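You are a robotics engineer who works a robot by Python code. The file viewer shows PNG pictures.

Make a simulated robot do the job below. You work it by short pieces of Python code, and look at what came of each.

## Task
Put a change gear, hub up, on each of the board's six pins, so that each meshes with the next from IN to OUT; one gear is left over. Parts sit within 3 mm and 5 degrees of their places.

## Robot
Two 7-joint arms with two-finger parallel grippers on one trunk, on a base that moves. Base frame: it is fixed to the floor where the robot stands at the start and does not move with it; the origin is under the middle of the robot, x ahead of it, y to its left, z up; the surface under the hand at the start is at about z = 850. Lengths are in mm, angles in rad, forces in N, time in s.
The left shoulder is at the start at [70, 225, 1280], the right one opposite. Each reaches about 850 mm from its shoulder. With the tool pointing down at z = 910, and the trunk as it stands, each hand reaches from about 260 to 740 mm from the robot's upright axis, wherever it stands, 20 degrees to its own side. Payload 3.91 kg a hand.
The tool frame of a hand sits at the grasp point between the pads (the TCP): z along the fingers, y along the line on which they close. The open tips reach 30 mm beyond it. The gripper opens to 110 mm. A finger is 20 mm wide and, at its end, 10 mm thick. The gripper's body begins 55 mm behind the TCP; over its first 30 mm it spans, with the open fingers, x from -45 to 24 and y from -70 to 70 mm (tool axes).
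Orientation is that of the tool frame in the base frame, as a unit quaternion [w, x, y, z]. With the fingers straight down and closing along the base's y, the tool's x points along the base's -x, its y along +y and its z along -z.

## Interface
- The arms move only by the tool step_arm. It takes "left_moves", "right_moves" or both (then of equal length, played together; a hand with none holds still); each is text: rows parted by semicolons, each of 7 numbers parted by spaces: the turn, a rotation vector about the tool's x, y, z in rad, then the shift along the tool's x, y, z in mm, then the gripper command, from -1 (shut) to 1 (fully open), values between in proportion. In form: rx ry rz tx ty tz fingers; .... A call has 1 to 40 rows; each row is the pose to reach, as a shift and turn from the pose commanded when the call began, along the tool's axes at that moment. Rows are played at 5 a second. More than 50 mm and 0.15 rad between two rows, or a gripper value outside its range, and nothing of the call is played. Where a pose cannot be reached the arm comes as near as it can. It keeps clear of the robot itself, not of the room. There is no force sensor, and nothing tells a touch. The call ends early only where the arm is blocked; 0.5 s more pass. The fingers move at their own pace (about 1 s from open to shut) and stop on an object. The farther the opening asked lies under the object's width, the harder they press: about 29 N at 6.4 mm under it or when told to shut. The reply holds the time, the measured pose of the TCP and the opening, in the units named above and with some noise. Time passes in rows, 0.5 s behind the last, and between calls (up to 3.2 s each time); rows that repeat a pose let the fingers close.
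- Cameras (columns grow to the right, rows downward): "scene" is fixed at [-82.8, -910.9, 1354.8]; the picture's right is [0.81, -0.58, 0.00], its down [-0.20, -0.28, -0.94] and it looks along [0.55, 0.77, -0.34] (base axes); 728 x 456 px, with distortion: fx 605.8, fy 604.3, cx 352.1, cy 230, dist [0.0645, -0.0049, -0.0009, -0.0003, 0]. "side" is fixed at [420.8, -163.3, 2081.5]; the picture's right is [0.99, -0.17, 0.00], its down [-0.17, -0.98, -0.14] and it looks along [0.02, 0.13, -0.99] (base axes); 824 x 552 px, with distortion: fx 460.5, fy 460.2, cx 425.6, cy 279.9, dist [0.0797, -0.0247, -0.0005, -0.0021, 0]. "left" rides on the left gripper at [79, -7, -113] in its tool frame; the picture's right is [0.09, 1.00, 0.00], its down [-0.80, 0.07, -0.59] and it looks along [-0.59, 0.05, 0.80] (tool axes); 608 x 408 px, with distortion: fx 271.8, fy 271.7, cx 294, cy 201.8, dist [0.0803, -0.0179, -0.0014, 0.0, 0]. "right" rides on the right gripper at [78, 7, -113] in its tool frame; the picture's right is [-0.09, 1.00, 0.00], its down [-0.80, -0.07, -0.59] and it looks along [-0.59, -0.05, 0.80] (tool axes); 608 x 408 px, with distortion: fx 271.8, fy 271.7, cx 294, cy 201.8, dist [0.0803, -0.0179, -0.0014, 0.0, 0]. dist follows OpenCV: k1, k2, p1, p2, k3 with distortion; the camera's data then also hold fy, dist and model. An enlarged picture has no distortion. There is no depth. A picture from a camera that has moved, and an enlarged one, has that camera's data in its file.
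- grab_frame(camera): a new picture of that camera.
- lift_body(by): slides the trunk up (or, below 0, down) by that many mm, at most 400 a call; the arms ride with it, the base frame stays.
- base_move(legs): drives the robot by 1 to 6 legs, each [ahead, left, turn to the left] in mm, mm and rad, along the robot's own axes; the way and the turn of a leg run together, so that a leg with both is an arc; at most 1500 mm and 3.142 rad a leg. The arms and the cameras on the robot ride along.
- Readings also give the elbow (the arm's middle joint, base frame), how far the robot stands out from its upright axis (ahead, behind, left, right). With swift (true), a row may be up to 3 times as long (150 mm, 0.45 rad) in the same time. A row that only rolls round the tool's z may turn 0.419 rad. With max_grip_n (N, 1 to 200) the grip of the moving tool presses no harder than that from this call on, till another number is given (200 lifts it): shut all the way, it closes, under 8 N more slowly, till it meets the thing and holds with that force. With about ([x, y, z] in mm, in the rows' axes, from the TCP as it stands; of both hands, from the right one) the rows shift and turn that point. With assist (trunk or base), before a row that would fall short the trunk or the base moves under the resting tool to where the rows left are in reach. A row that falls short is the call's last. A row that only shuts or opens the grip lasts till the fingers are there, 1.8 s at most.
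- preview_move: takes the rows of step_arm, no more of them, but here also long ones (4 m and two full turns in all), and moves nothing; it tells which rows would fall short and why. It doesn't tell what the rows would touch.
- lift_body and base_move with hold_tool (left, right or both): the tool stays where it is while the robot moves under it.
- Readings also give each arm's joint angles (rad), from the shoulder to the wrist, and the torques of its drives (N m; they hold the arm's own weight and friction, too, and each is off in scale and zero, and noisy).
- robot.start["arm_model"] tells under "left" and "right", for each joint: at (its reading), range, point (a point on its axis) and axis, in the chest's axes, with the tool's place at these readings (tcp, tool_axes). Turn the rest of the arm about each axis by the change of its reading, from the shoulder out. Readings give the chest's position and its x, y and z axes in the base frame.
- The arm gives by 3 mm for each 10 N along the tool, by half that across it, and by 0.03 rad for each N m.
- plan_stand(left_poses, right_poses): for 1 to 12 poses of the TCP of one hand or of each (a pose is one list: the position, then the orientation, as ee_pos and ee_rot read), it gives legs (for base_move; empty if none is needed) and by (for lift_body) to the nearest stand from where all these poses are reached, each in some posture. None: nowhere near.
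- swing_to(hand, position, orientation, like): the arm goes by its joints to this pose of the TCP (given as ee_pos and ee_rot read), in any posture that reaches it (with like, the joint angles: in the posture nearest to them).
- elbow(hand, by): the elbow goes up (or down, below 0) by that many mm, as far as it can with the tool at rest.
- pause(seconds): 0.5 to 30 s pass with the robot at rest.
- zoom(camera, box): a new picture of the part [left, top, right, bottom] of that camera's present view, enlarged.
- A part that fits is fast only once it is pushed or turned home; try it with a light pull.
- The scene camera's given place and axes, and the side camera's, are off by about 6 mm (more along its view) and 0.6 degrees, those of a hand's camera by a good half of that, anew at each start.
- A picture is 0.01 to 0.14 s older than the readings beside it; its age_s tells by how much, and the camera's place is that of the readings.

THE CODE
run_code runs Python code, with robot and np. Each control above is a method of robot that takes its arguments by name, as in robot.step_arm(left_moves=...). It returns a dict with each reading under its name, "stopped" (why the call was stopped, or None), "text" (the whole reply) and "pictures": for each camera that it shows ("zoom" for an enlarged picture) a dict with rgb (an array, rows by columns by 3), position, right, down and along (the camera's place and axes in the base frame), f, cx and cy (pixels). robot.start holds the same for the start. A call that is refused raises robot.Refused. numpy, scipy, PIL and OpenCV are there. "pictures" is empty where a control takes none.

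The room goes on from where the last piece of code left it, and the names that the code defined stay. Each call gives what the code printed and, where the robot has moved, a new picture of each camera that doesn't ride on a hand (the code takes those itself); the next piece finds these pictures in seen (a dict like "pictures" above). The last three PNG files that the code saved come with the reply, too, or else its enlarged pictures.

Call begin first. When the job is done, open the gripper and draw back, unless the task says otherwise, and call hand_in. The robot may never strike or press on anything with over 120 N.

Request:
begin()

```text
The code runs in /workdir/runs/start0.
time_s: 0.0
left_ee_pos: [503.1, 315.6, 1113.5]
left_ee_rot: [0.0, 0.001, 1.0, 0.0]
left_finger_gap: 110.0
left_joint angles: [-0.703, 2.395, 0.621, 1.703, -1.213, 0.552, 2.334]
left_joint torques: [15.81, 3.67, 6.29, -3.8, 0.28, 0.02, -0.01]
left_elbow: [232.3, 421.5, 1446.0]
right_ee_pos: [364.0, -92.2, 1293.7]
right_ee_rot: [0.001, 0.0, 1.0, 0.0]
right_finger_gap: 110.1
right_joint angles: [2.697, 0.471, -1.915, 1.93, -1.461, 0.988, 2.904]
right_joint torques: [8.79, 0.3, 2.98, -4.29, 0.24, 0.01, 0.05]
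right_elbow: [198.1, -345.3, 1527.2]
trunk travel left (down, up): [-775.0, 165.0]
robot x, y, heading: [-1.6, 2.3, 0.0]
stands out: [556.0, 265.0, 502.0, 413.0]
chest position: [5.1, -0.2, 1280.3]
chest axes: [[1.0, 0.0, -0.0036], [0.0, 1.0, -0.0009], [0.0036, 0.0009, 1.0]]
at 0 s; pictures: scene, side
```

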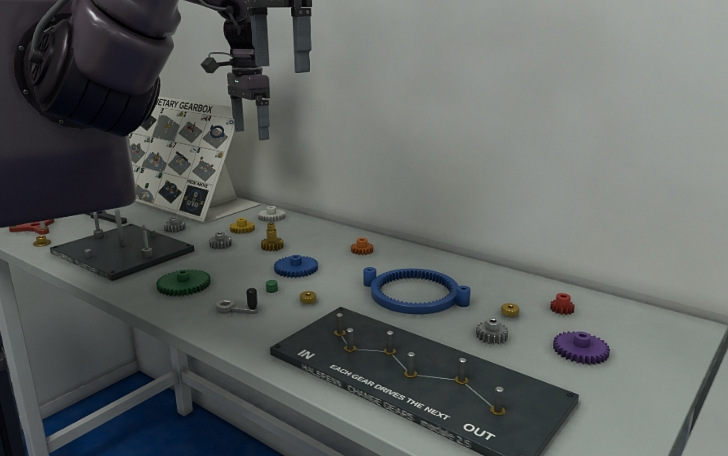

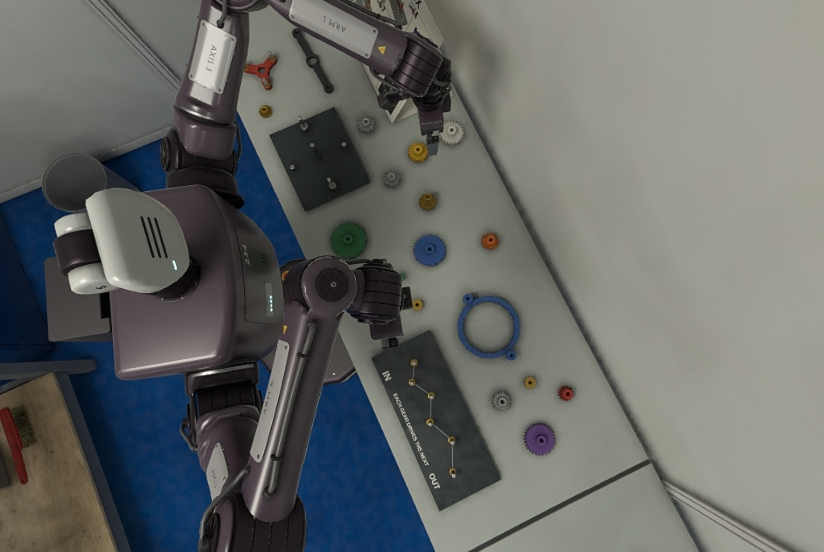

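```python
from PIL import Image
import cv2, json
print(robot.start.keys())
print(robot.start['arm_model'])
def save(p,name):
    Image.fromarray(p['rgb']).save(name)
z=robot.zoom(camera='scene',box=[260,240,640,456]); save(z['pictures']['zoom'],'a.png')
print({k:v for k,v in z['pictures']['zoom'].items() if k!='rgb'}, z['pictures']['zoom']['rgb'].shape)
z=robot.zoom(camera='side',box=[320,280,620,520]); save(z['pictures']['zoom'],'b.png')
z=robot.zoom(camera='side',box=[240,60,540,300]); save(z['pictures']['zoom'],'c.png')
```

```text
dict_keys(['stopped', 'text', 'time_s', 'left_ee_pos', 'left_ee_rot', 'left_finger_gap', 'left_joint angles', 'left_joint torques', 'left_elbow', 'right_ee_pos', 'right_ee_rot', 'right_finger_gap', 'right_joint angles', 'right_joint torques', 'right_elbow', 'trunk travel left (down, up)', 'robot x, y, heading', 'stands out', 'chest position', 'chest axes', 'pictures', 'arm_model'])
{'left': {'at': [-0.70302, 2.39546, 0.62204, 1.70362, -1.21353, 0.5517, 2.33281], 'range': [[-1.15192, 2.96706], [-0.40143, 2.56563], [-2.56563, 2.56563], [0.03491, 2.51327], [-1.46608, 1.46608], [-2.00713, 2.00713], [-3.00197, 3.00197]], 'point': [[65.4, 153.9, 0.6], [65.4, 223.9, 0.6], [107.9, 285.0, 51.2], [224.7, 418.8, 165.0], [466.2, 284.7, 91.9], [493.7, 313.2, 28.2], [494.0, 313.3, -26.8]], 'axis': [[0.0, -1.0, -0.0009], [0.7652, 0.0006, -0.6438], [-0.4727, -0.6783, -0.5625], [0.0908, 0.5974, -0.7968], [-0.5846, -0.6157, -0.5283], [-0.7235, 0.6903, -0.0038], [-0.0062, -0.0009, 1.0]], 'slides': [False, False, False, False, False, False, False], 'tcp': [494.9, 313.4, -161.8], 'tool_axes': [[-1.0, -0.0002, -0.0062], [-0.0002, 1.0, 0.0009], [0.0062, 0.0009, -1.0]]}, 'right': {'at': [2.69618, 0.47176, -1.9155, 1.92981, -1.46136, 0.98855, 2.90423], 'range': [[-1.15192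, 2.96706], [-0.40143, 2.56563], [-2.56563, 2.56563], [0.03491, 2.51327], [-1.46608, 1.46608], [-2.00713, 2.00713], [-3.00197, 3.00197]], 'point': [[65.4, -156.1, 0.3], [65.4, -226.1, 0.2], [99.7, -267.1, 72.7], [189.4, -345.9, 246.5], [292.1, -79.3, 247.5], [353.3, -93.9, 206.7], [353.7, -93.8, 151.7]], 'axis': [[0.0, -1.0, -0.0009], [0.904, 0.0004, -0.4276], [0.3809, -0.4552, 0.8048], [-0.7851, 0.3005, 0.5415], [0.5282, -0.1316, 0.8389], [0.2356, 0.9718, 0.0041], [0.0074, 0.0025, -1.0]], 'slides': [False, False, False, False, False, False, False], 'tcp': [354.7, -93.5, 16.7], 'tool_axes': [[-1.0, 0.0005, -0.0074], [0.0005, 1.0, 0.0025], [0.0074, 0.0025, -1.0]]}}
{'position': array([ -82.8, -910.9, 1354.8]), 'right': array([ 0.8146, -0.58  ,  0.    ]), 'down': array([-0.1973, -0.2771, -0.9404]), 'along': array([ 0.5454,  0.7661, -0.3401]), 'f': 1172.9, 'cx': 178.0, 'cy': 9.3, 'age_s': 0.094} (453, 728, 3)
at 0 s; pictures: a.png, b.png, c.png
```

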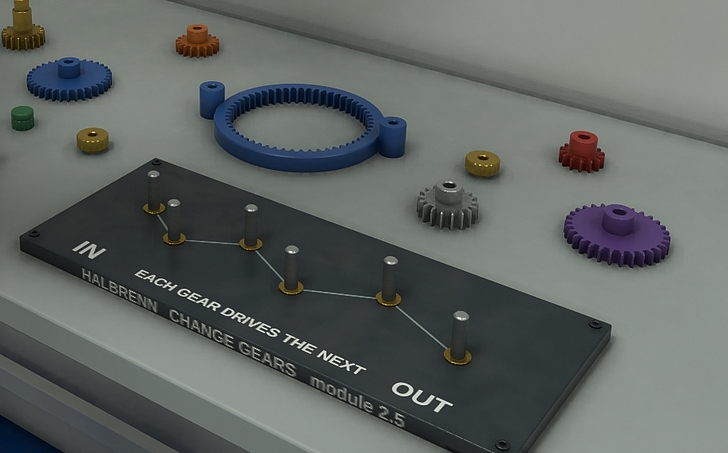

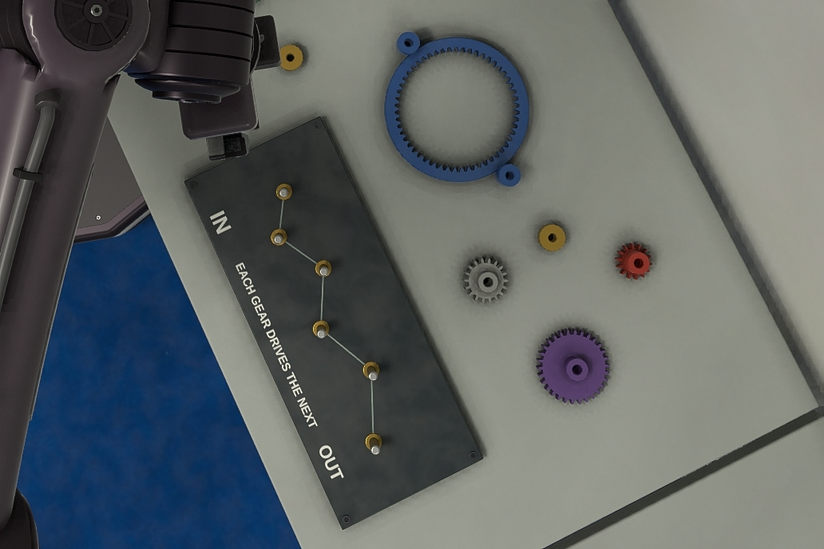

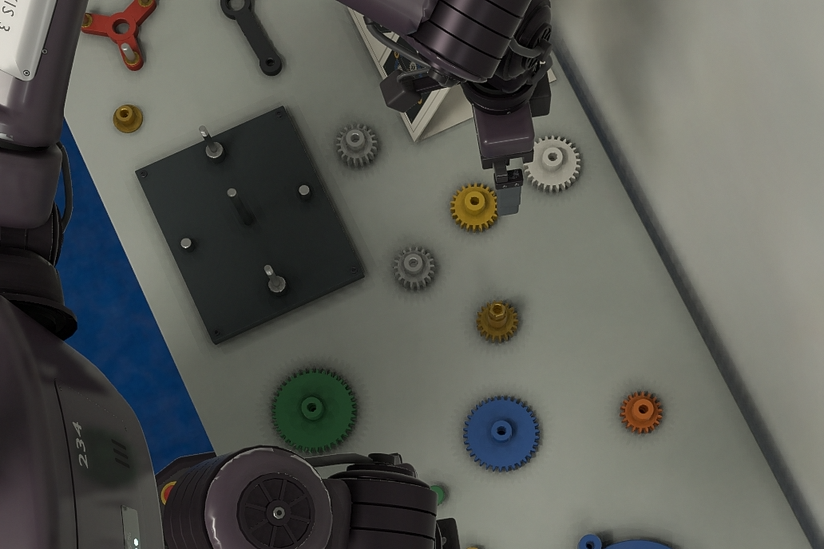

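```python
from scipy.spatial.transform import Rotation as Rot
np.set_printoptions(precision=2,suppress=True,linewidth=150)
for k,p in robot.start['pictures'].items():
    print(k,{a:b for a,b in p.items() if a!='rgb'})
def camR(p):
    M=np.array([p['right'],p['down'],p['along']],float).T
    U,S,Vt=np.linalg.svd(M); return U@Vt
def K_(p):
    return np.array([[p['f'],0,p['cx']],[0,p.get('fy',p['f']),p['cy']],[0,0,1.]]), np.array(p.get('dist',[0,0,0,0,0]),float)
def ray(p,uv):
    K,d=K_(p)
    n=cv2.undistortPointsIter(np.array(uv,float).reshape(-1,1,2),K,d,None,None,(3,50,1e-9)).reshape(-1,2)
    v=np.c_[n,np.ones(len(n))]@camR(p).T
    return v/np.linalg.norm(v,axis=1)[:,None]
def onz(p,uv,z):
    v=ray(p,uv); o=np.array(p['position'],float)
    return o+v*((z-o[2])/v[:,2])[:,None]
def proj(p,X):
    K,d=K_(p)
    Xc=(np.array(X,float).reshape(-1,3)-np.array(p['position']))@camR(p)
    return cv2.projectPoints(Xc,np.zeros(3),np.zeros(3),K,d)[0].reshape(-1,2)
def tri(obs):
    A=np.zeros((3,3));b=np.zeros(3);L=[]
    for p,uv in obs:
        v=ray(p,uv)[0];o=np.array(p['position'],float);M=np.eye(3)-np.outer(v,v);A+=M;b+=M@o;L.append((M,o))
    X=np.linalg.solve(A,b)
    return X,[round(float(np.linalg.norm(M@(X-o))),2) for M,o in L]
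zs=robot.zoom(camera='scene',box=[260,240,640,456])['pictures']['zoom']
zt=robot.zoom(camera='side',box=[320,280,620,520])['pictures']['zoom']
zu=robot.zoom(camera='side',box=[240,60,540,300])['pictures']['zoom']
tops_s=[(153.5,174),(174,202),(251,208),(291.5,249),(390,260),(461,315)]
tops_t=[(284,193),(279,239.5),(324,271),(321.5,333),(373.5,376),(375.5,449.5)]
base_s=[(154,208),(175,238),(251.5,244),(291,287),(388,299),(458,357)]
base_t=[(283.5,191),(278.5,236.5),(323,268),(320.5,329),(371.5,370),(373.5,442)]
for a,b in zip(tops_s,tops_t): print('top',tri([(zs,a),(zt,b)]))
B=[]
for a,b in zip(base_s,base_t): r=tri([(zs,a),(zt,b)]);print('base',r);B.append(r[0])
B=np.array(B);print(np.linalg.norm(np.diff(B,axis=0),axis=1))
print('purple',tri([(zs,(620,211)),(zt,(577.5,369.5))]))
print('red',tri([(zs,(584,136)),(zt,(639,263))]))
print('orange',tri([(zs,(198,28)),(zu,(645,409))]))
print('blue',tri([(zs,(69,61)),(zu,(501,431))]))
for n,uv in dict(green=(311,407),yellow=(474,201),white=(552,156)).items(): print(n,onz(zu,uv,875))
```

```text
scene {'position': array([ -82.8, -910.9, 1354.8]), 'right': array([ 0.81, -0.58,  0.  ]), 'down': array([-0.2 , -0.28, -0.94]), 'along': array([ 0.55,  0.77, -0.34]), 'f': 605.8, 'cx': 352.1, 'cy': 230.0, 'fy': 604.3, 'dist': array([ 0.06, -0.  , -0.  , -0.  ,  0.  ]), 'model': 'radial', 'age_s': 0.094}
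right {'position': array([ 285.6,  -85.3, 1406. ]), 'right': array([0.09, 1.  , 0.  ]), 'down': array([ 0.8 , -0.07,  0.59]), 'along': array([ 0.59, -0.05, -0.8 ]), 'f': 271.8, 'cx': 294.0, 'cy': 201.8, 'fy': 271.7, 'dist': array([ 0.08, -0.02, -0.  ,  0.  ,  0.  ]), 'model': 'radial', 'age_s': 0.095}
left {'position': array([ 426.2,  309. , 1227.4]), 'right': array([-0.09,  1.  ,  0.  ]), 'down': array([0.8 , 0.07, 0.59]), 'along': array([ 0.59,  0.05, -0.8 ]), 'f': 271.8, 'cx': 294.0, 'cy': 201.8, 'fy': 271.7, 'dist': array([ 0.08, -0.02, -0.  ,  0.  ,  0.  ]), 'model': 'radial', 'age_s': 0.076}
side {'position': array([ 420.8, -163.3, 2081.5]), 'right': array([ 0.99, -0.17,  0.  ]), 'down': array([-0.17, -0.98, -0.14]), 'along': array([ 0.02,  0.13, -0.99]), 'f': 460.5, 'cx': 425.6, 'cy': 279.9, 'fy': 460.2, 'dist': array([ 0.08, -0.02, -0.  , -0.  ,  0.  ]), 'model': 'radial', 'age_s': 0.104}
top (array([ 388.05, -208.94,  907.83]), [3.79, 3.79])
top (array([ 374.71, -256.46,  908.23]), [3.78, 3.78])
top (array([ 416.98, -297.47,  907.89]), [4.31, 4.31])
top (array([ 403.53, -360.27,  907.98]), [4.36, 4.36])
top (array([ 449.76, -412.55,  908.63]), [4.08, 4.08])
top (array([ 439.23, -486.26,  908.62]), [4.73, 4.73])
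base (array([ 387.62, -208.34,  876.61]), [4.66, 4.66])
base (array([ 374.31, -256.3 ,  876.58]), [4.94, 4.94])
base (array([ 416.85, -298.08,  876.75]), [5.07, 5.07])
base (array([ 402.95, -361.3 ,  877.14]), [4.78, 4.78])
base (array([ 449.68, -412.91,  876.88]), [4.41, 4.41])
base (array([ 439.  , -487.1 ,  876.78]), [4.89, 4.89])
[49.77 59.63 64.74 69.62 74.95]
purple (array([ 666.86, -447.31,  891.6 ]), [5.22, 5.22])
red (array([ 754.54, -349.01,  892.76]), [5.05, 5.05])
orange (array([640.44,  72.77, 891.02]), [3.61, 3.61])
blue (array([475.35,  75.12, 890.27]), [4.01, 4.01])
green [[261.6  144.66 875.  ]]
yellow [[487.76 359.01 875.  ]]
white [[588.59 398.97 875.  ]]
at 0 s; pictures: 005_zoom.png, 006_zoom.png, 007_zoom.png
```

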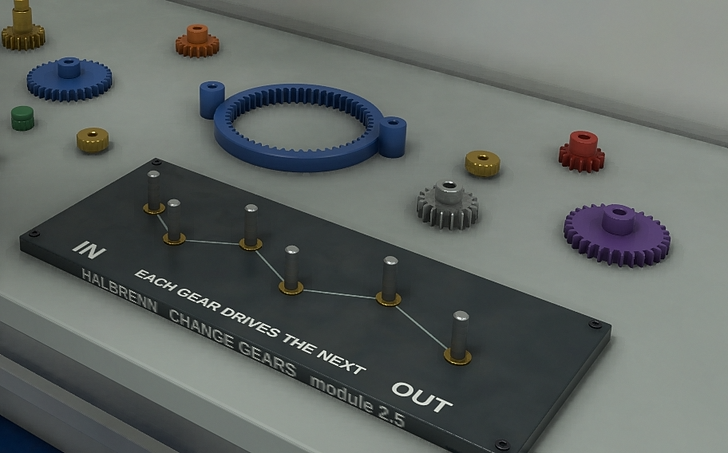

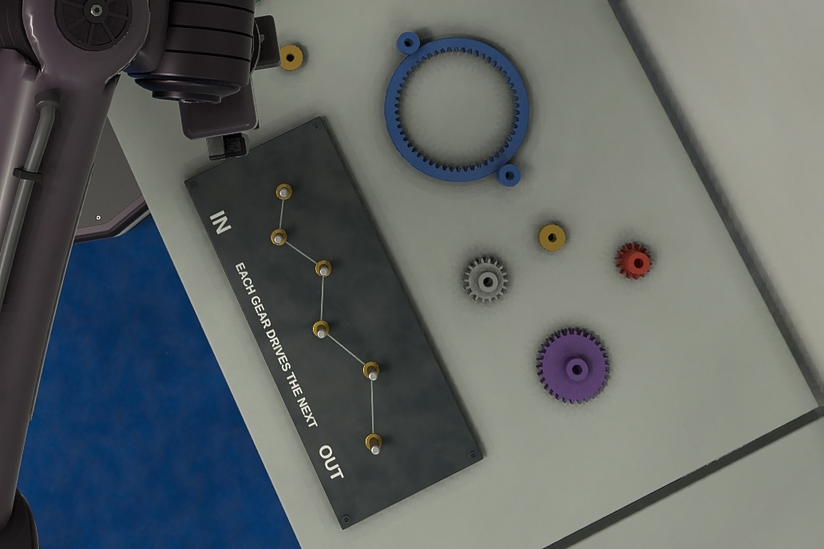

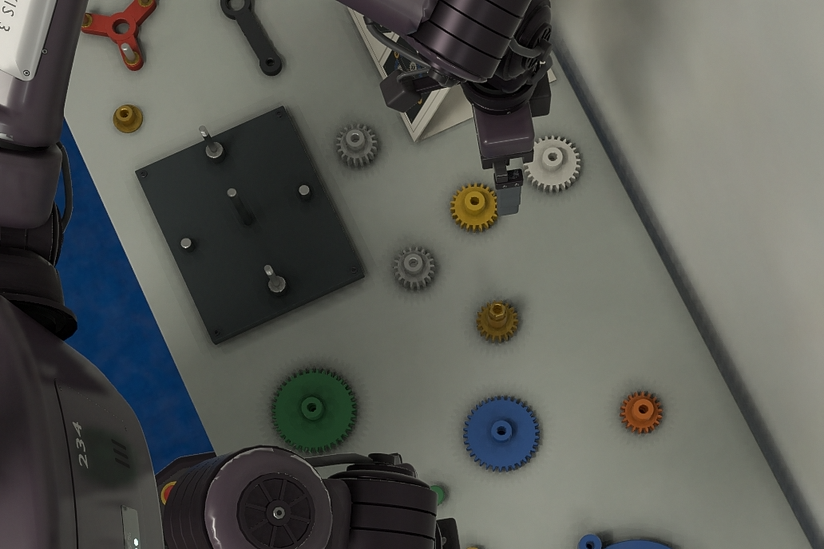

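```python
l=robot.grab_frame(camera='left'); r=robot.grab_frame(camera='right')
print(l['text'])
save(l['pictures']['left'],'a.png'); save(r['pictures']['right'],'b.png')
print({a:b for a,b in r['pictures']['right'].items() if a!='rgb'})
z=robot.zoom(camera='scene',box=[110,90,290,250]); save(z['pictures']['zoom'],'c.png')
```

```text
taken
{'position': array([ 285.6,  -85.3, 1406. ]), 'right': array([0.09, 1.  , 0.  ]), 'down': array([ 0.8 , -0.07,  0.59]), 'along': array([ 0.59, -0.05, -0.8 ]), 'f': 271.8, 'cx': 294.0, 'cy': 201.8, 'fy': 271.7, 'dist': array([ 0.08, -0.02, -0.  ,  0.  ,  0.  ]), 'model': 'radial', 'age_s': 0.095}
at 0 s; pictures: a.png, b.png, c.png
```

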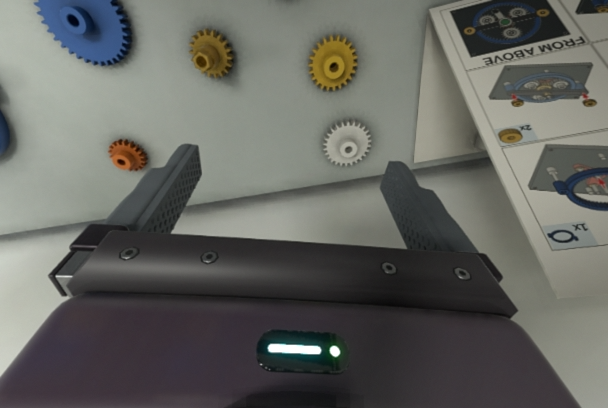

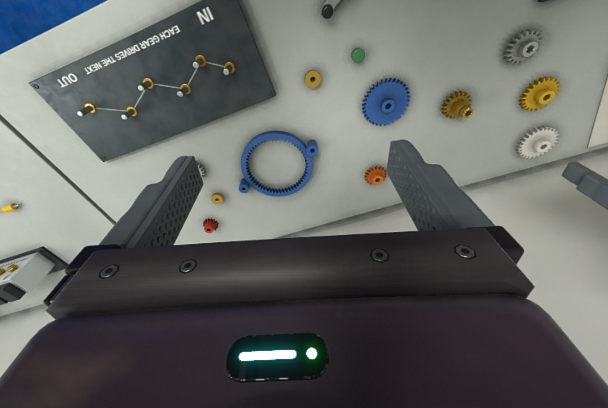

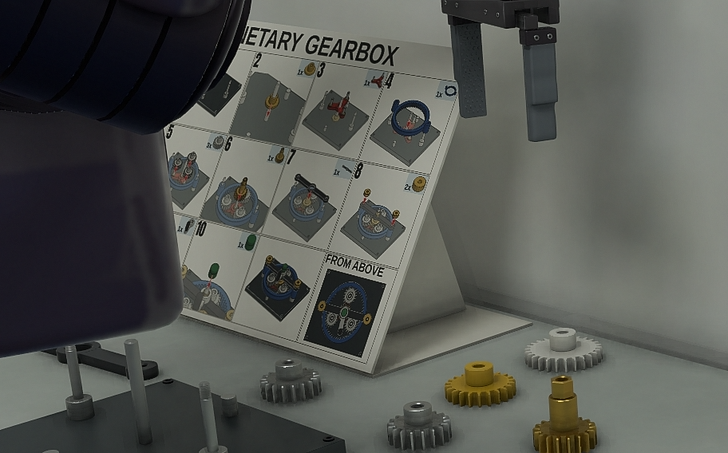

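```python
side=robot.grab_frame(camera='side')['pictures']['side']
gpx=dict(red=(566,394),purple=(540,439),orange=(490,241),blue=(429,250),green=(349,239),yellow=(418,152),white=(451,132))
tiles=[];ZG={}
for n,(u,v) in gpx.items():
    p=robot.zoom(camera='side',box=[u-30,v-30,u+30,v+30])['pictures']['zoom'];ZG[n]=p
    print(n,p['rgb'].shape,p['f'])
    tiles.append(cv2.resize(p['rgb'],(400,400),interpolation=cv2.INTER_CUBIC))
tiles.append(np.zeros_like(tiles[0]))
Image.fromarray(np.vstack([np.hstack(tiles[:4]),np.hstack(tiles[4:])])).save('a.png')
```

```text
red (549, 824, 3) 4258.0
purple (549, 824, 3) 4292.6
orange (549, 824, 3) 4223.8
blue (549, 824, 3) 4223.8
green (549, 824, 3) 4229.5
yellow (549, 824, 3) 4281.0
white (549, 824, 3) 4310.1
at 0 s; pictures: a.png
```

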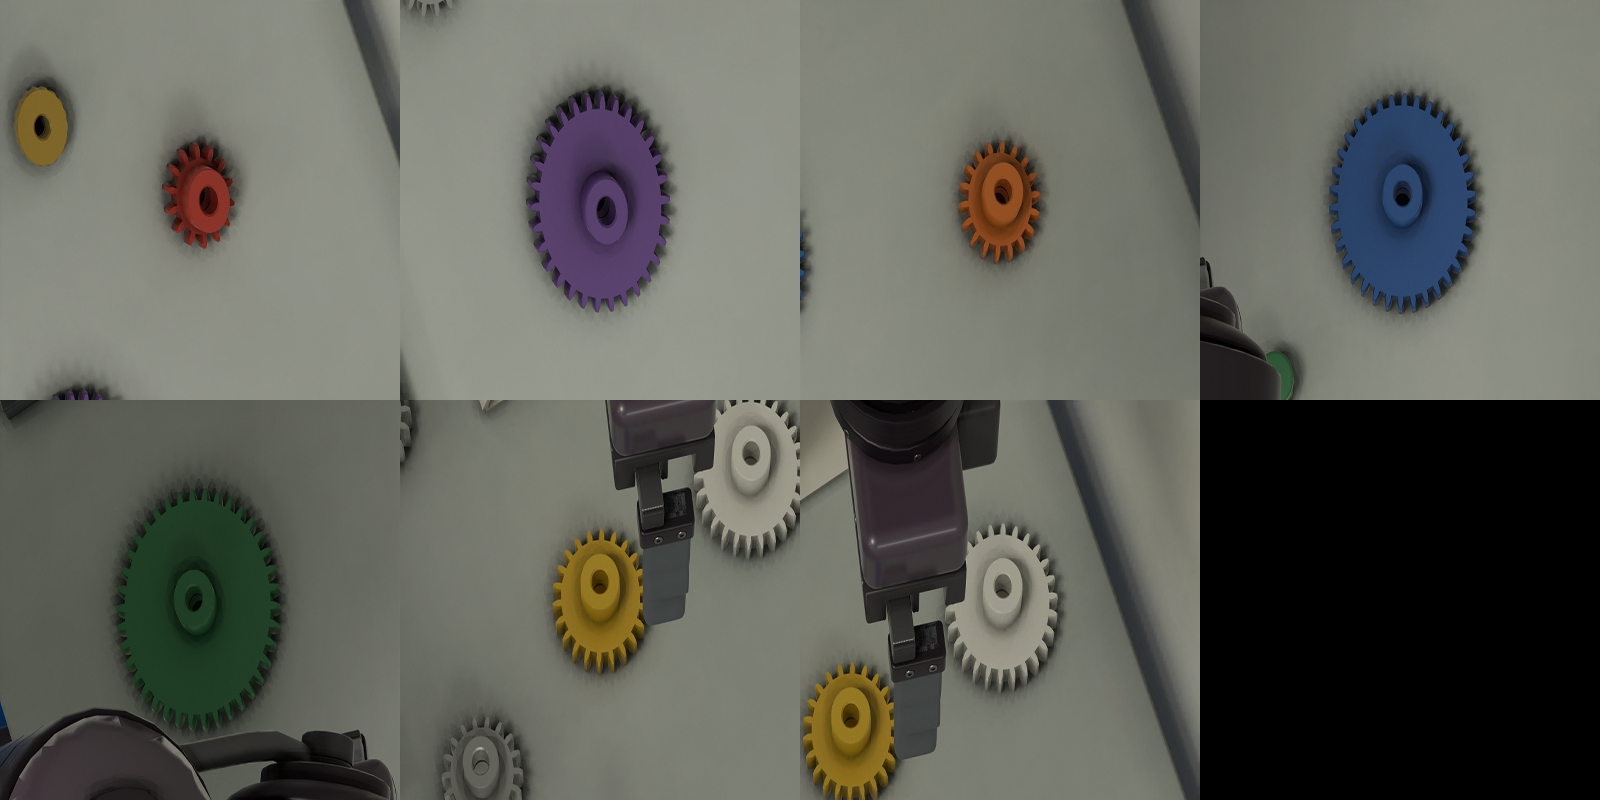

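```python
def ortho(p,c,z,half=50,s=4):
    # top view: image right=+x, image up=+y
    n=int(2*half*s); g=(np.arange(n)+0.5)/s-half
    X,Y=np.meshgrid(c[0]+g,c[1]-g)
    uv=proj(p,np.c_[X.ravel(),Y.ravel(),np.full(X.size,z)]).reshape(n,n,2).astype(np.float32)
    return cv2.remap(p['rgb'],uv[...,0],uv[...,1],cv2.INTER_CUBIC)
from scipy.ndimage import map_coordinates
def ringsig(p,c,z,r,n=720):
    a=np.arange(n)*2*np.pi/n
    uv=proj(p,np.c_[c[0]+r*np.cos(a),c[1]+r*np.sin(a),np.full(n,z)])
    return np.stack([map_coordinates(p['rgb'][...,k].astype(float),[uv[:,1],uv[:,0]],order=1,mode='nearest') for k in range(3)],1)
hubpx=dict(red=(208,201),purple=(206,210),orange=(203,194),blue=(202,196),green=(195,602-400),yellow=(200,581-400),white=(203,586-400))
G0={};tiles=[]
for n,p in ZG.items():
    uv=(hubpx[n][0]*824/400,hubpx[n][1]*549/400)
    c=onz(p,uv,890)[0];G0[n]=c
    tiles.append(ortho(p,c,874))
    best=[]
    for r in np.arange(14,52,0.5):
        s=ringsig(p,c,874,r).sum(1);F=np.abs(np.fft.rfft(s))/360;F[:9]=0
        best.append((F.max(),r,F.argmax()))
    best.sort(reverse=True);print(n,c,[(round(a),float(b),int(k)) for a,b,k in best[:6]])
tiles.append(np.zeros_like(tiles[0]))
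Image.fromarray(np.vstack([np.hstack(tiles[:4]),np.hstack(tiles[4:])])).save('a.png')
```

```text
red [ 750.78 -345.78  890.  ] [(37, 18.0, 13), (37, 17.5, 13), (35, 18.5, 13), (33, 17.0, 13), (31, 16.0, 13), (29, 16.5, 13)]
purple [ 662.99 -443.37  890.  ] [(75, 35.5, 30), (73, 35.0, 30), (69, 36.0, 30), (63, 36.5, 30), (54, 34.5, 29), (53, 37.0, 30)]
orange [635.24  74.03 890.  ] [(48, 20.0, 17), (48, 21.5, 18), (47, 22.0, 18), (47, 22.5, 18), (46, 21.0, 18), (45, 23.0, 18)]
blue [471.87  76.43 890.  ] [(50, 41.0, 34), (47, 41.5, 34), (43, 42.0, 34), (42, 40.5, 34), (37, 42.5, 34), (37, 40.0, 33)]
green [264.74 138.9  890.  ] [(25, 47.0, 38), (25, 47.5, 38), (24, 46.5, 38), (22, 48.0, 38), (18, 45.0, 37), (18, 44.5, 37)]
yellow [487.71 352.68 890.  ] [(99, 25.0, 22), (96, 25.5, 22), (88, 26.0, 22), (82, 26.5, 22), (76, 27.0, 22), (68, 27.5, 22)]
white [586.87 390.84 890.  ] [(137, 30.5, 26), (135, 31.0, 26), (132, 31.5, 26), (129, 32.0, 26), (121, 32.5, 26), (113, 33.0, 26)]
at 0 s; pictures: a.png
```

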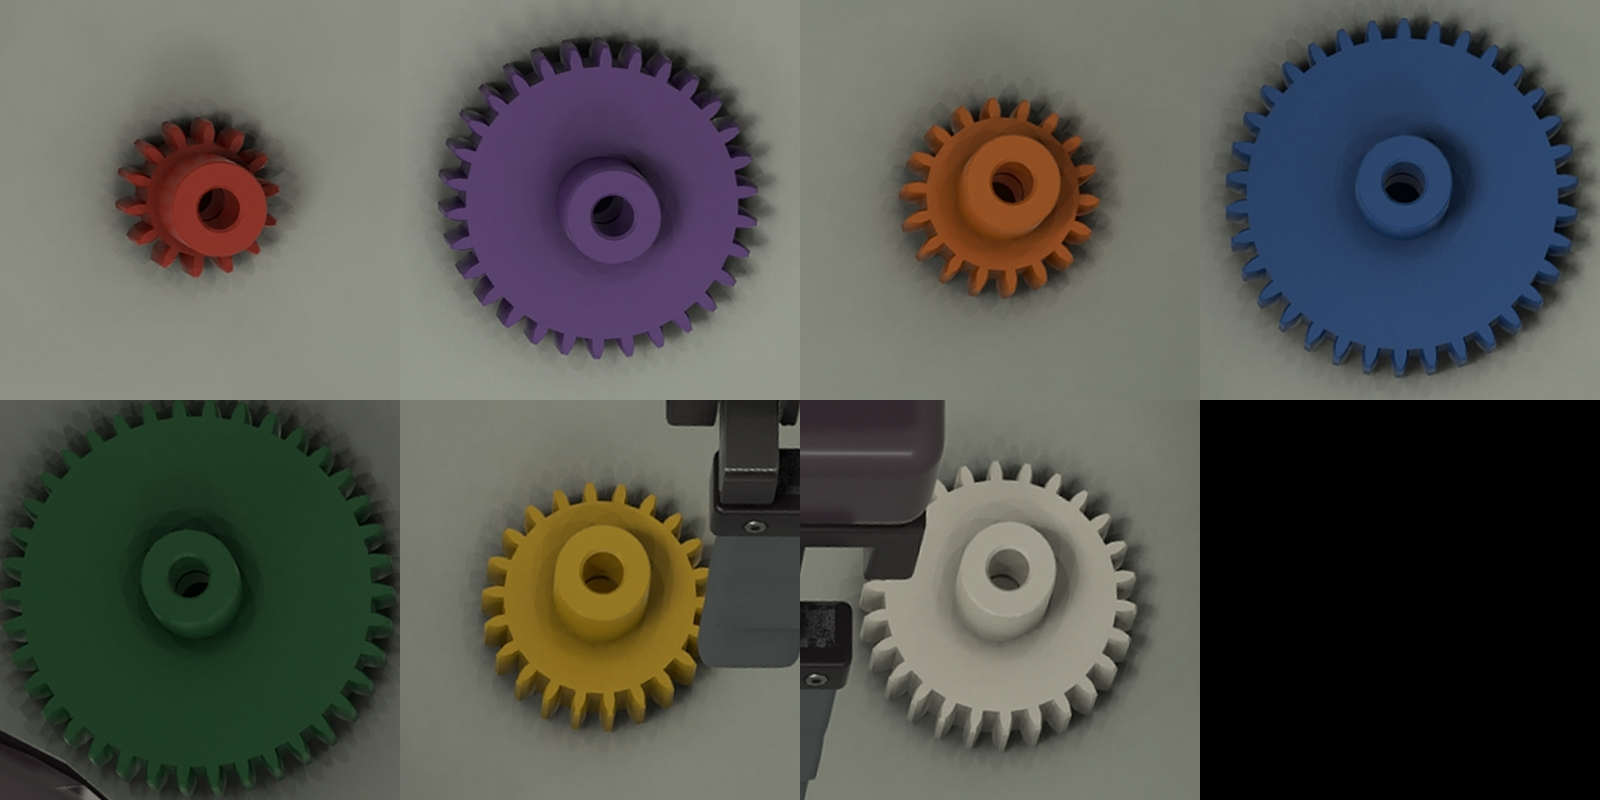

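```python
import time
R0=np.diag([-1.,1,-1])
def Ryaw(deg): return Rot.from_euler('z',deg,degrees=True).as_matrix()@R0
def q2R(q): return Rot.from_quat([q[1],q[2],q[3],q[0]]).as_matrix()
def R2q(R):
    q=Rot.from_matrix(R).as_quat(); return [float(q[3]),float(q[0]),float(q[1]),float(q[2])]
def yawof(R): 
    M=R@R0.T; return np.degrees(np.arctan2(M[1,0]-M[0,1],M[0,0]+M[1,1]))
ST={'last':robot.start}
GR={'left':1.0,'right':1.0}
def pose(h,r=None):
    r=r or ST['last']; return np.array(r[h+'_ee_pos'],float),q2R(r[h+'_ee_rot'])
CMD={h:pose(h) for h in ('left','right')}
def mkrows(h,wps,step=25,astep=0.1,frm=None):
    p0,Rr=frm or CMD[h]; rows=[]; pp,Rp=p0,Rr
    for (p,R,g) in wps:
        p=np.array(p,float); rv=Rot.from_matrix(Rp.T@R).as_rotvec()
        n=max(1,int(np.ceil(np.linalg.norm(p-pp)/step-1e-6)),int(np.ceil(np.linalg.norm(rv)/astep-1e-6)))
        for i in range(1,n+1):
            pi=pp+(p-pp)*i/n; Ri=Rp@Rot.from_rotvec(rv*i/n).as_matrix()
            rows.append((pi,Ri,g))
        pp,Rp=p,R
    return rows
def rowtxt(rows,p0,Rr):
    return '; '.join(' '.join('%.5f'%v for v in list(Rot.from_matrix(Rr.T@R).as_rotvec())+list(Rr.T@(p-p0))+[g]) for p,R,g in rows)
def preview(h,wps):
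    rows=mkrows(h,wps,step=150,astep=0.45)
    r=robot.preview_move(**{h+'_moves':rowtxt(rows,*CMD[h])}); return r['text']
print(preview('right',[((420,-330,1050),Ryaw(0),1)]))
for y in (-90,-45,45,90):
    print(y,preview('right',[((420,-330,1050),Ryaw(0),1),((420,-330,1050),Ryaw(y),1)]))
for n,c in G0.items():
    r=robot.plan_stand(right_poses=[[c[0],c[1],900]+R2q(Ryaw(0)),[c[0],c[1],1000]+R2q(Ryaw(0))]); print(n,r['text'])
print('edge',onz(side,[(237,110),(440,550),(380,415)],860))
print('back',onz(side,[(455,90),(650,462)],860))
```

```text
every row is in reach
-90 right hand would fall short: row 5, 6, 7 (row 5: joint 5, 7 at its end (1 is at the shoulder); short by 0.0 mm and 0.105 rad; another posture of the arm reaches the last pose; with assist the robot looks for a place from which the rows are in reach)
-45 right hand would fall short: row 5 (row 5: joint 5, 7 at its end (1 is at the shoulder); short by 0.0 mm and 0.105 rad; another posture of the arm reaches the last pose; with assist the robot looks for a place from which the rows are in reach)
45 every row is in reach
90 every row is in reach
red legs: [[225.0, -150.0, 0.0]]
by: 0.0
purple legs: [[150.0, 0.0, 0.0]]
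by: 0.0
orange legs: [[150.0, 75.0, 0.0]]
by: 0.0
blue legs: []
by: -100.0
green legs: []
by: 100.0
yellow legs: [[75.0, 150.0, 0.0], [0.0, 0.0, 0.262]]
by: 0.0
white legs: [[75.0, 300.0, 0.0], [0.0, 0.0, 0.262]]
by: 0.0
edge [[  16.56  554.69  860.  ]
 [ 373.44 -656.43  860.  ]
 [ 275.94 -322.13  860.  ]]
back [[ 620.25  517.86  860.  ]
 [ 922.67 -541.38  860.  ]]
at 0 s; pictures: scene, side
```

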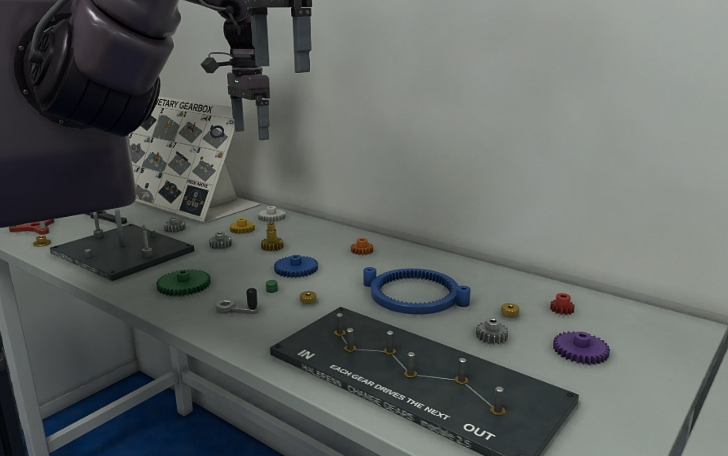

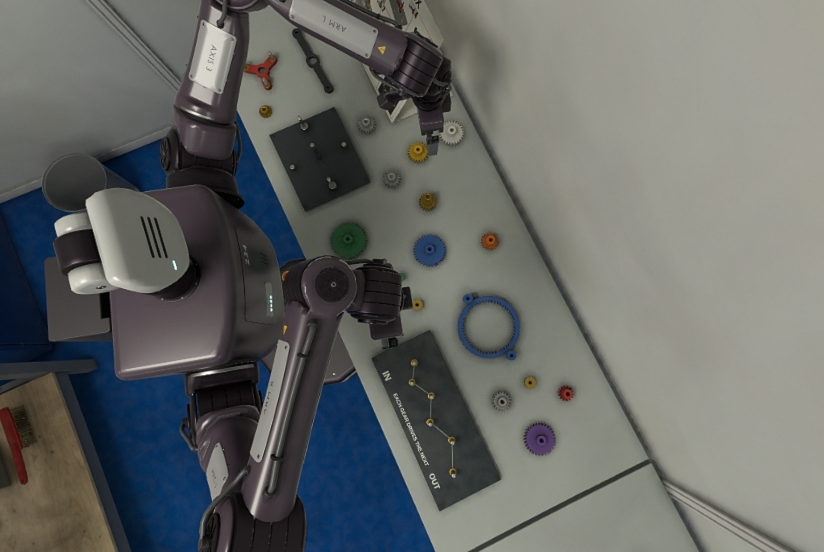

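```python
from scipy.optimize import least_squares
AM=robot.start['arm_model']
def fk(h,q,chest=None):
    m=AM[h];R=np.eye(3);t=np.zeros(3);pts=[]
    for i in range(7):
        a=np.array(m['axis'][i]);a=a/np.linalg.norm(a);p=np.array(m['point'][i])
        pts.append(R@p+t)
        Ri=Rot.from_rotvec(a*(q[i]-m['at'][i])).as_matrix()
        t=R@(p-Ri@p)+t;R=R@Ri
    P=R@np.array(m['tcp'])+t;Rt=R@np.array(m['tool_axes']).T
    if chest is None: chest=(np.array(ST['last']['chest position']),np.array(ST['last']['chest axes']).T)
    cp,cR=chest
    return cR@P+cp,cR@Rt,[cR@x+cp for x in pts]
print(fk('right',robot.start['right_joint angles'])[:2])
def iks(h,p,R,chest=None,n=12,seed=0,q0s=None):
    rg=np.array(AM[h]['range']);mid=rg.mean(1);hw=(rg[:,1]-rg[:,0])/2;rng=np.random.default_rng(seed);out=[]
    def f(q):
        P,Rt,_=fk(h,q,chest);U,S,Vt=np.linalg.svd(Rt);Rt=U@Vt
        return np.r_[(P-p),200*Rot.from_matrix(Rt@R.T).as_rotvec(),0.5*((q-mid)/hw)**3]
    for k in range(n if q0s is None else len(q0s)):
        q0=mid+hw*rng.uniform(-.8,.8,7) if q0s is None else np.clip(q0s[k],rg[:,0]+1e-3,rg[:,1]-1e-3)
        s=least_squares(f,q0,bounds=(rg[:,0],rg[:,1]),max_nfev=80)
        if np.linalg.norm(s.fun[:6])<0.5 and not any(np.abs(s.x-o[1]).max()<0.3 for o in out):
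            out.append((float((hw-np.abs(s.x-mid)).min()),s.x,fk(h,s.x,chest)[2][3]))
    return sorted(out,key=lambda o:-o[0])
t0=time.time()
for y in (0,90,180,-90):
    print('yaw',y)
    for o in iks('right',np.array([420,-330,920.]),Ryaw(y),n=8): print('  ',round(o[0],2),o[1],o[2])
print(time.time()-t0)
```

```text
(array([ 359.82,  -93.45, 1296.  ]), array([[-1.  , -0.  ,  0.01],
       [-0.  ,  1.  ,  0.  ],
       [-0.01,  0.  , -1.  ]]))
yaw 0
   0.22 [ 1.59  1.17 -1.92  1.86 -1.25 -0.09  2.25] [ 205.5  -494.88 1275.9 ]
   0.17 [-0.98  2.25  0.41  1.92 -0.83  0.13  2.44] [ 243.05 -454.24 1373.65]
   0.0 [ 1.94 -0.39  2.38  1.92  0.85  0.12 -3.  ] [ 339.45 -125.73 1369.53]
yaw 90
   0.23 [ 1.61  1.16 -1.95  1.86 -1.24 -0.08  0.68] [ 206.32 -494.5  1278.65]
   0.19 [-0.96  2.28  0.38  1.92 -0.79  0.14  0.88] [ 245.87 -449.54 1379.56]
   0.03 [ 2.05 -0.26  2.54  1.94  0.66  0.18  1.62] [ 337.35 -159.21 1401.61]
   0.01 [ 0.01  0.08  0.21  1.96  0.19 -2.   -1.96] [  92.6  -254.45  982.02]
yaw 180
   0.23 [ 1.61  1.16 -1.95  1.86 -1.24 -0.08 -0.89] [ 206.33 -494.5  1278.68]
   0.19 [-0.96  2.28  0.38  1.92 -0.79  0.14 -0.69] [ 245.9  -449.5  1379.61]
yaw -90
   0.24 [ 1.65  1.16 -1.99  1.86 -1.22 -0.07 -2.45] [ 207.71 -493.79 1282.87]
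   0.2 [-0.95  2.3   0.35  1.93 -0.77  0.15 -2.25] [ 248.02 -445.9  1383.78]
   0.04 [ 2.05 -0.27  2.53  1.93  0.67  0.18 -1.52] [ 337.63 -156.58 1399.48]
7.380028247833252
at 0 s; pictures: none, as the robot has not moved
```

```python
def play(h,rows,**kw):
    r=None
    while rows:
        part,rows=rows[:40],rows[40:]
        r=robot.step_arm(**{h+'_moves':rowtxt(part,*CMD[h])},**kw); ST['last']=r
        if r['stopped']:
            print('STOPPED',r['stopped']); print(r['text']); CMD[h]=pose(h); GR[h]=part[-1][2]; return r
        CMD[h]=(part[-1][0],part[-1][1]); GR[h]=part[-1][2]
    return r
def err(h):
    p,R=pose(h); return p-CMD[h][0],np.degrees(Rot.from_matrix(R@CMD[h][1].T).as_rotvec())
def go(h,p,yaw=None,g=None,R=None,step=25,astep=0.1,hold=1,quiet=False,**kw):
    R=R if R is not None else (CMD[h][1] if yaw is None else Ryaw(yaw)); g=GR[h] if g is None else g
    rows=mkrows(h,[(p,R,g)],step,astep); rows+= [rows[-1]]*hold
    r=play(h,rows,**kw)
    if not quiet: 
        e=err(h); print(h,'at',pose(h)[0],'err',e[0],e[1],'gap',r[h+'_finger_gap'],'q',np.array(r[h+'_joint angles']))
    return r
def grab(h):
    r=robot.grab_frame(camera=h); return r['pictures'][h]
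r=go('right',(420,-330,1040),20,step=35)
print(r['text'])
r=robot.grab_frame(camera='right');print(r.keys(),r['text']);p=r['pictures']['right'];save(p,'a.png')
print({a:(b.tolist() if hasattr(b,'tolist') else b) for a,b in p.items() if a!='rgb'})
for i in range(5):
    r=robot.pause(seconds=0.5);print(r['right_ee_pos'],r['right_ee_rot'],r['robot x, y, heading'],r['chest position'])
```

```text
right at [ 420.8 -328.2 1041.4] err [0.8 1.8 1.4] [ 0.32  0.17 -0.08] gap 110.1 q [ 2.36  1.1  -2.44  2.01 -1.3   0.24  2.01]
time_s: 3.5
left_ee_pos: [503.6, 314.1, 1114.3]
left_ee_rot: [0.0, 0.001, 1.0, 0.0]
left_finger_gap: 110.0
left_joint angles: [-0.703, 2.395, 0.621, 1.703, -1.213, 0.553, 2.332]
left_joint torques: [15.66, 3.76, 6.29, -3.84, 0.28, 0.02, 0.04]
left_elbow: [232.3, 421.5, 1446.0]
right_ee_pos: [420.8, -328.2, 1041.4]
right_ee_rot: [-0.001, -0.173, 0.985, 0.003]
right_finger_gap: 110.1
right_joint angles: [2.36, 1.105, -2.443, 2.012, -1.3, 0.236, 2.012]
right_joint torques: [10.46, -7.37, 4.58, -1.18, 0.12, -0.08, 0.08]
right_elbow: [183.5, -487.4, 1376.5]
right joints allow a turn about the tool's z of: [0.873, -4.887]
trunk travel left (down, up): [-775.0, 165.0]
robot x, y, heading: [-1.6, 2.3, 0.0]
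stands out: [556.0, 265.0, 501.0, 567.0]
chest position: [4.7, -0.5, 1280.3]
chest axes: [[1.0, 0.0, -0.0038], [0.0, 1.0, 0.0002], [0.0038, -0.0002, 1.0]]
dict_keys(['stopped', 'text', 'taken', 'pictures']) taken
{'position': [344.9, -350.2, 1152.4], 'right': [-0.2582, 0.9661, 0.0057], 'down': [0.778, 0.2046, 0.594], 'along': [0.5727, 0.1577, -0.8044], 'f': 271.8, 'cx': 294.0, 'cy': 201.8, 'fy': 271.7, 'dist': [0.0803, -0.0179, -0.0014, 0.0, 0.0], 'model': 'radial', 'age_s': 0.075}
[421.3, -327.8, 1041.7] [-0.001, -0.173, 0.985, 0.003] [-1.6, 2.3, 0.0] [4.7, -0.6, 1280.3]
[421.2, -327.8, 1041.6] [-0.002, -0.173, 0.985, 0.003] [-1.6, 2.3, 0.0] [4.7, -0.6, 1280.3]
[421.2, -327.8, 1041.7] [-0.001, -0.173, 0.985, 0.003] [-1.6, 2.3, 0.0] [4.7, -0.6, 1280.3]
[421.2, -327.8, 1041.6] [-0.001, -0.173, 0.985, 0.003] [-1.6, 2.3, 0.0] [4.7, -0.6, 1280.3]
[421.2, -327.8, 1041.6] [-0.001, -0.173, 0.985, 0.003] [-1.6, 2.3, 0.0] [4.7, -0.6, 1280.3]
at 6 s; pictures: scene, side, a.png
```

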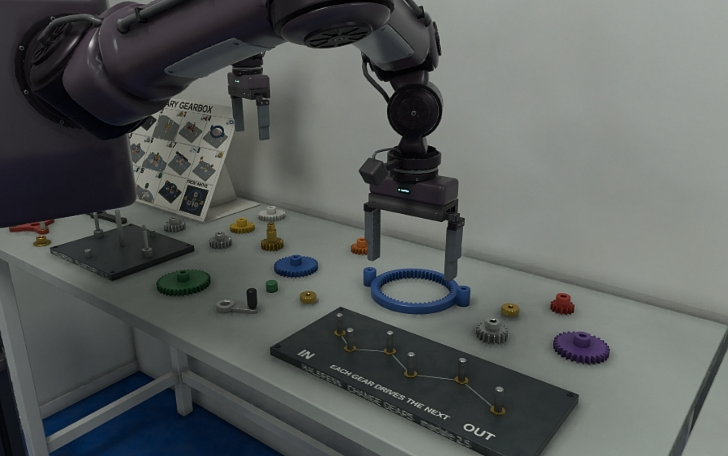

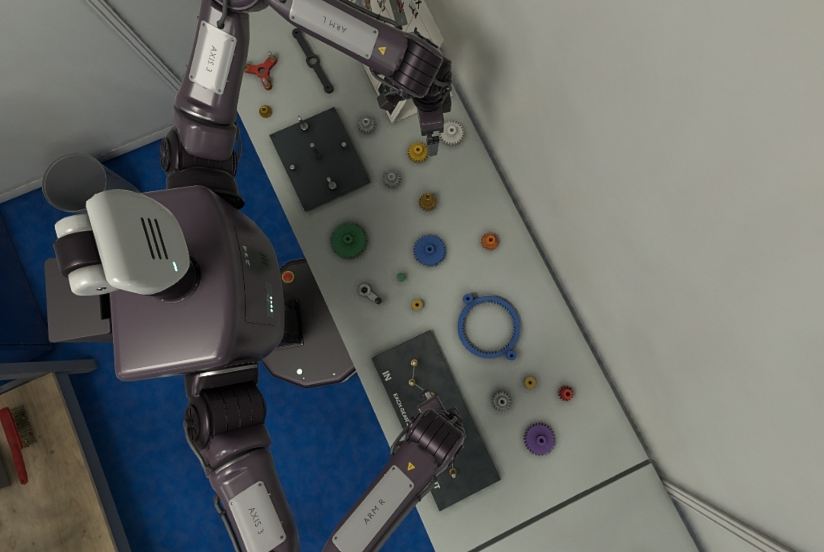

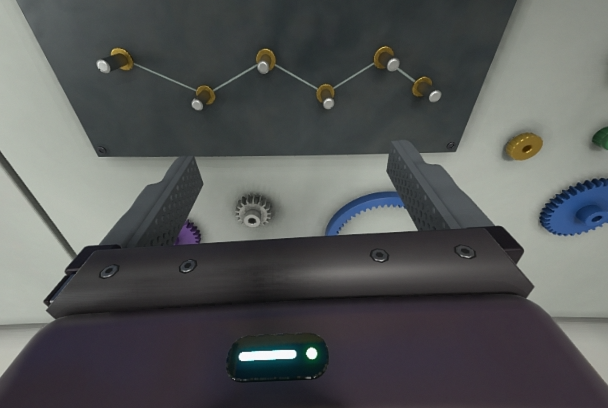

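```python
def zoomat(h,uv,half=51):
    u,v=uv; W,H=(608,408) if h in('left','right') else ((728,456) if h=='scene' else (824,552))
    hh=half*H/W
    u=min(max(u,half),W-half); v=min(max(v,hh),H-hh)
    return robot.zoom(camera=h,box=[int(round(u-half)),int(round(v-hh)),int(round(u+half)),int(round(v+hh))])['pictures']['zoom']
a=zoomat('right',(265,65));b=zoomat('right',(400,70));c=zoomat('right',(115,62));d=zoomat('scene',(475,385),60)
print({k:(v.tolist() if hasattr(v,'tolist') else v) for k,v in a.items() if k!='rgb'},a['rgb'].shape)
def sheet(ims,cols,name='a.png'):
    H=max(i.shape[0] for i in ims);W=max(i.shape[1] for i in ims);rows=-(-len(ims)//cols)
    S=np.zeros((rows*H,cols*W,3),np.uint8)
    for k,i in enumerate(ims): S[(k//cols)*H:(k//cols)*H+i.shape[0],(k%cols)*W:(k%cols)*W+i.shape[1]]=i
    Image.fromarray(S).save(name)
sheet([x['rgb'] for x in (a,b,c,d)],2)
```

```text
{'position': [345.4, -349.8, 1152.6], 'right': [-0.2581, 0.9661, 0.0059], 'down': [0.7782, 0.2044, 0.5938], 'along': [0.5725, 0.1577, -0.8046], 'f': 1646.6, 'cx': 476.1, 'cy': 1012.8, 'age_s': 0.101} (410, 608, 3)
at 6 s; pictures: a.png
```

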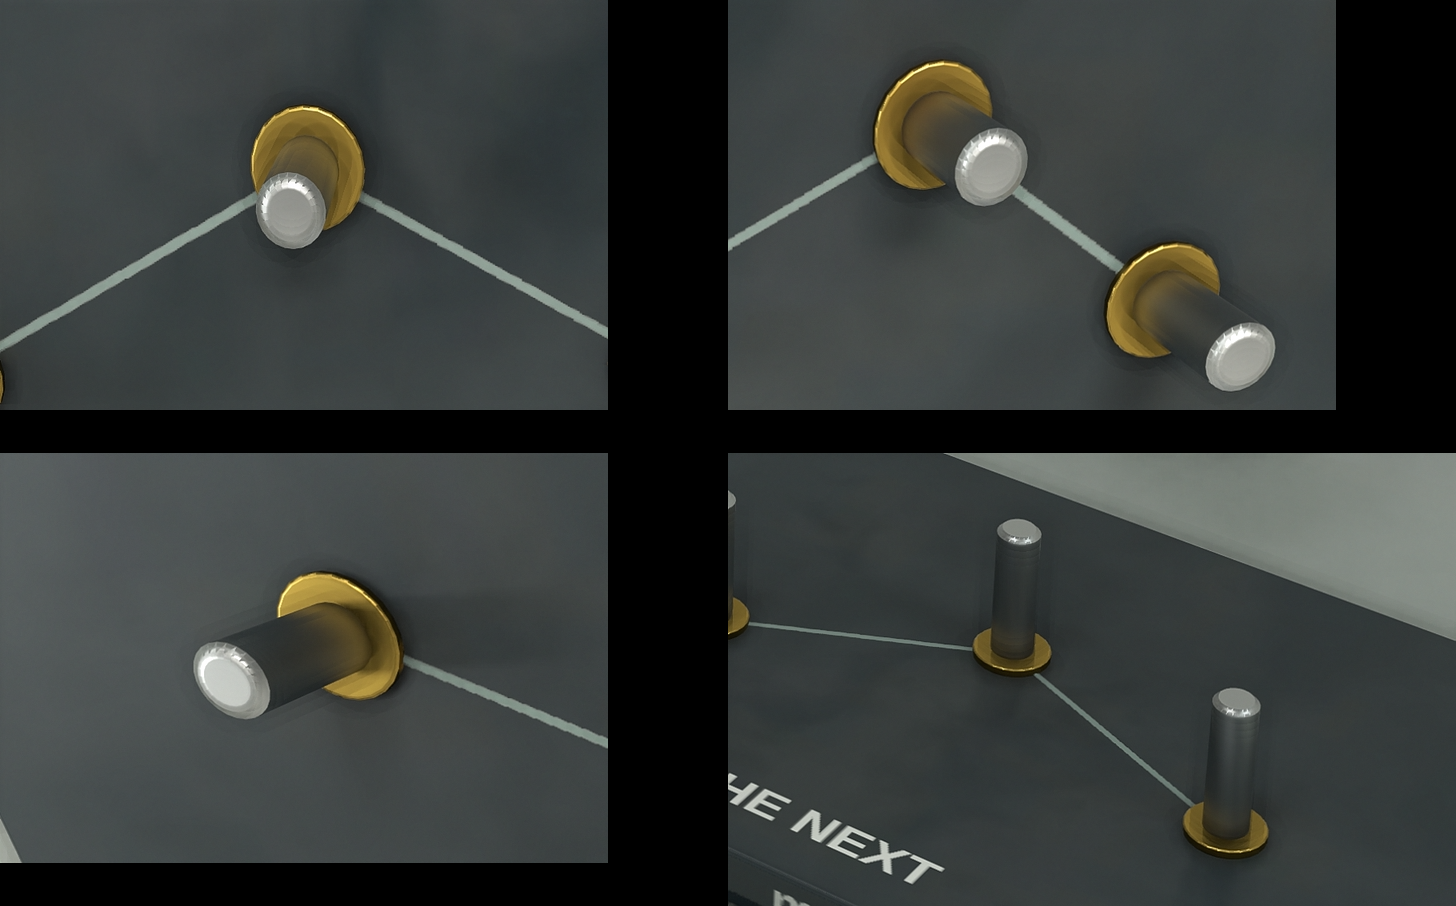

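```python
PIN0=np.array([[388.05,-208.94,906],[374.71,-256.46,906],[416.98,-297.47,906],[403.53,-360.27,906],[449.76,-412.55,906],[439.23,-486.26,906]])
DATA=[];MOUNT={'left':[],'right':[]}
def settle(h,s=0.5):
    r=robot.pause(seconds=s);ST['last']=r;return r
def pinshots(h,tag,P=None,corr=lambda p:p):
    P=PIN0 if P is None else P
    settle(h,1.0); p=grab(h); tp,tR=pose(h)
    MOUNT[h].append((tR.T@(np.array(p['position'])-tp),tR.T@camR(p)))
    out=[]
    for i,X in enumerate(P):
        u,v=proj(corr(p),X)[0]
        if 25<u<583 and 20<v<225:
            z=zoomat(h,(u,v)); DATA.append(dict(h=h,tag=tag,pin=i,p=z)); out.append(z)
    return p
ims=[pinshots('right',0)['rgb']]
for k,(P,y) in enumerate([((390,-330,985),20),((400,-250,985),65),((410,-330,1010),110),((420,-420,985),110),((430,-340,1010),155),((430,-340,1010),200),((410,-280,975),200)]):
    print(preview('right',[(P,Ryaw(y),1)]))
    r=go('right',P,y,astep=0.14)
    if r['stopped']: break
    ims.append(pinshots('right',k+1)['rgb'])
sheet(ims,3);print(len(DATA))
```

```text
every row is in reach
right at [ 388.7 -328.5  984.7] err [-1.3  1.5 -0.3] [0.32 0.17 0.15] gap 110.1 q [ 2.13  1.24 -2.33  2.08 -1.29  0.05  2.  ]
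every row is in reach
right at [ 398.  -249.1  984.8] err [-2.   0.9 -0.2] [-0.06  0.1  -0.  ] gap 110.1 q [ 2.05  0.98 -2.25  2.12 -1.2   0.07  1.5 ]
every row is in reach
right at [ 406.8 -331.3 1010.4] err [-3.2 -1.3  0.4] [ 0.23  0.12 -0.3 ] gap 110.1 q [ 2.19  1.19 -2.33  2.03 -1.32  0.12  0.43]
every row is in reach
right at [ 418.8 -420.3  986.1] err [-1.2 -0.3  1.1] [ 0.23  0.12 -0.37] gap 110.1 q [ 2.11  1.33 -2.3   1.81 -1.34  0.07  0.1 ]
every row is in reach
right at [ 428.1 -338.3 1012.2] err [-1.9  1.7  2.2] [-0.11  0.02  0.18] gap 110.1 q [ 2.14  1.16 -2.27  1.95 -1.32  0.14 -0.41]
every row is in reach
right at [ 428.8 -338.8 1010.6] err [-1.2  1.2  0.6] [ 0.34  0.06 -0.08] gap 110.1 q [ 2.17  1.15 -2.33  1.95 -1.3   0.15 -1.19]
every row is in reach
right at [ 410.4 -280.   973.2] err [ 0.4  0.  -1.8] [ 0.36 -0.05 -0.08] gap 110.1 q [ 2.04  1.04 -2.29  2.05 -1.19  0.07 -0.98]
36
at 26 s; pictures: scene, side, a.png
```

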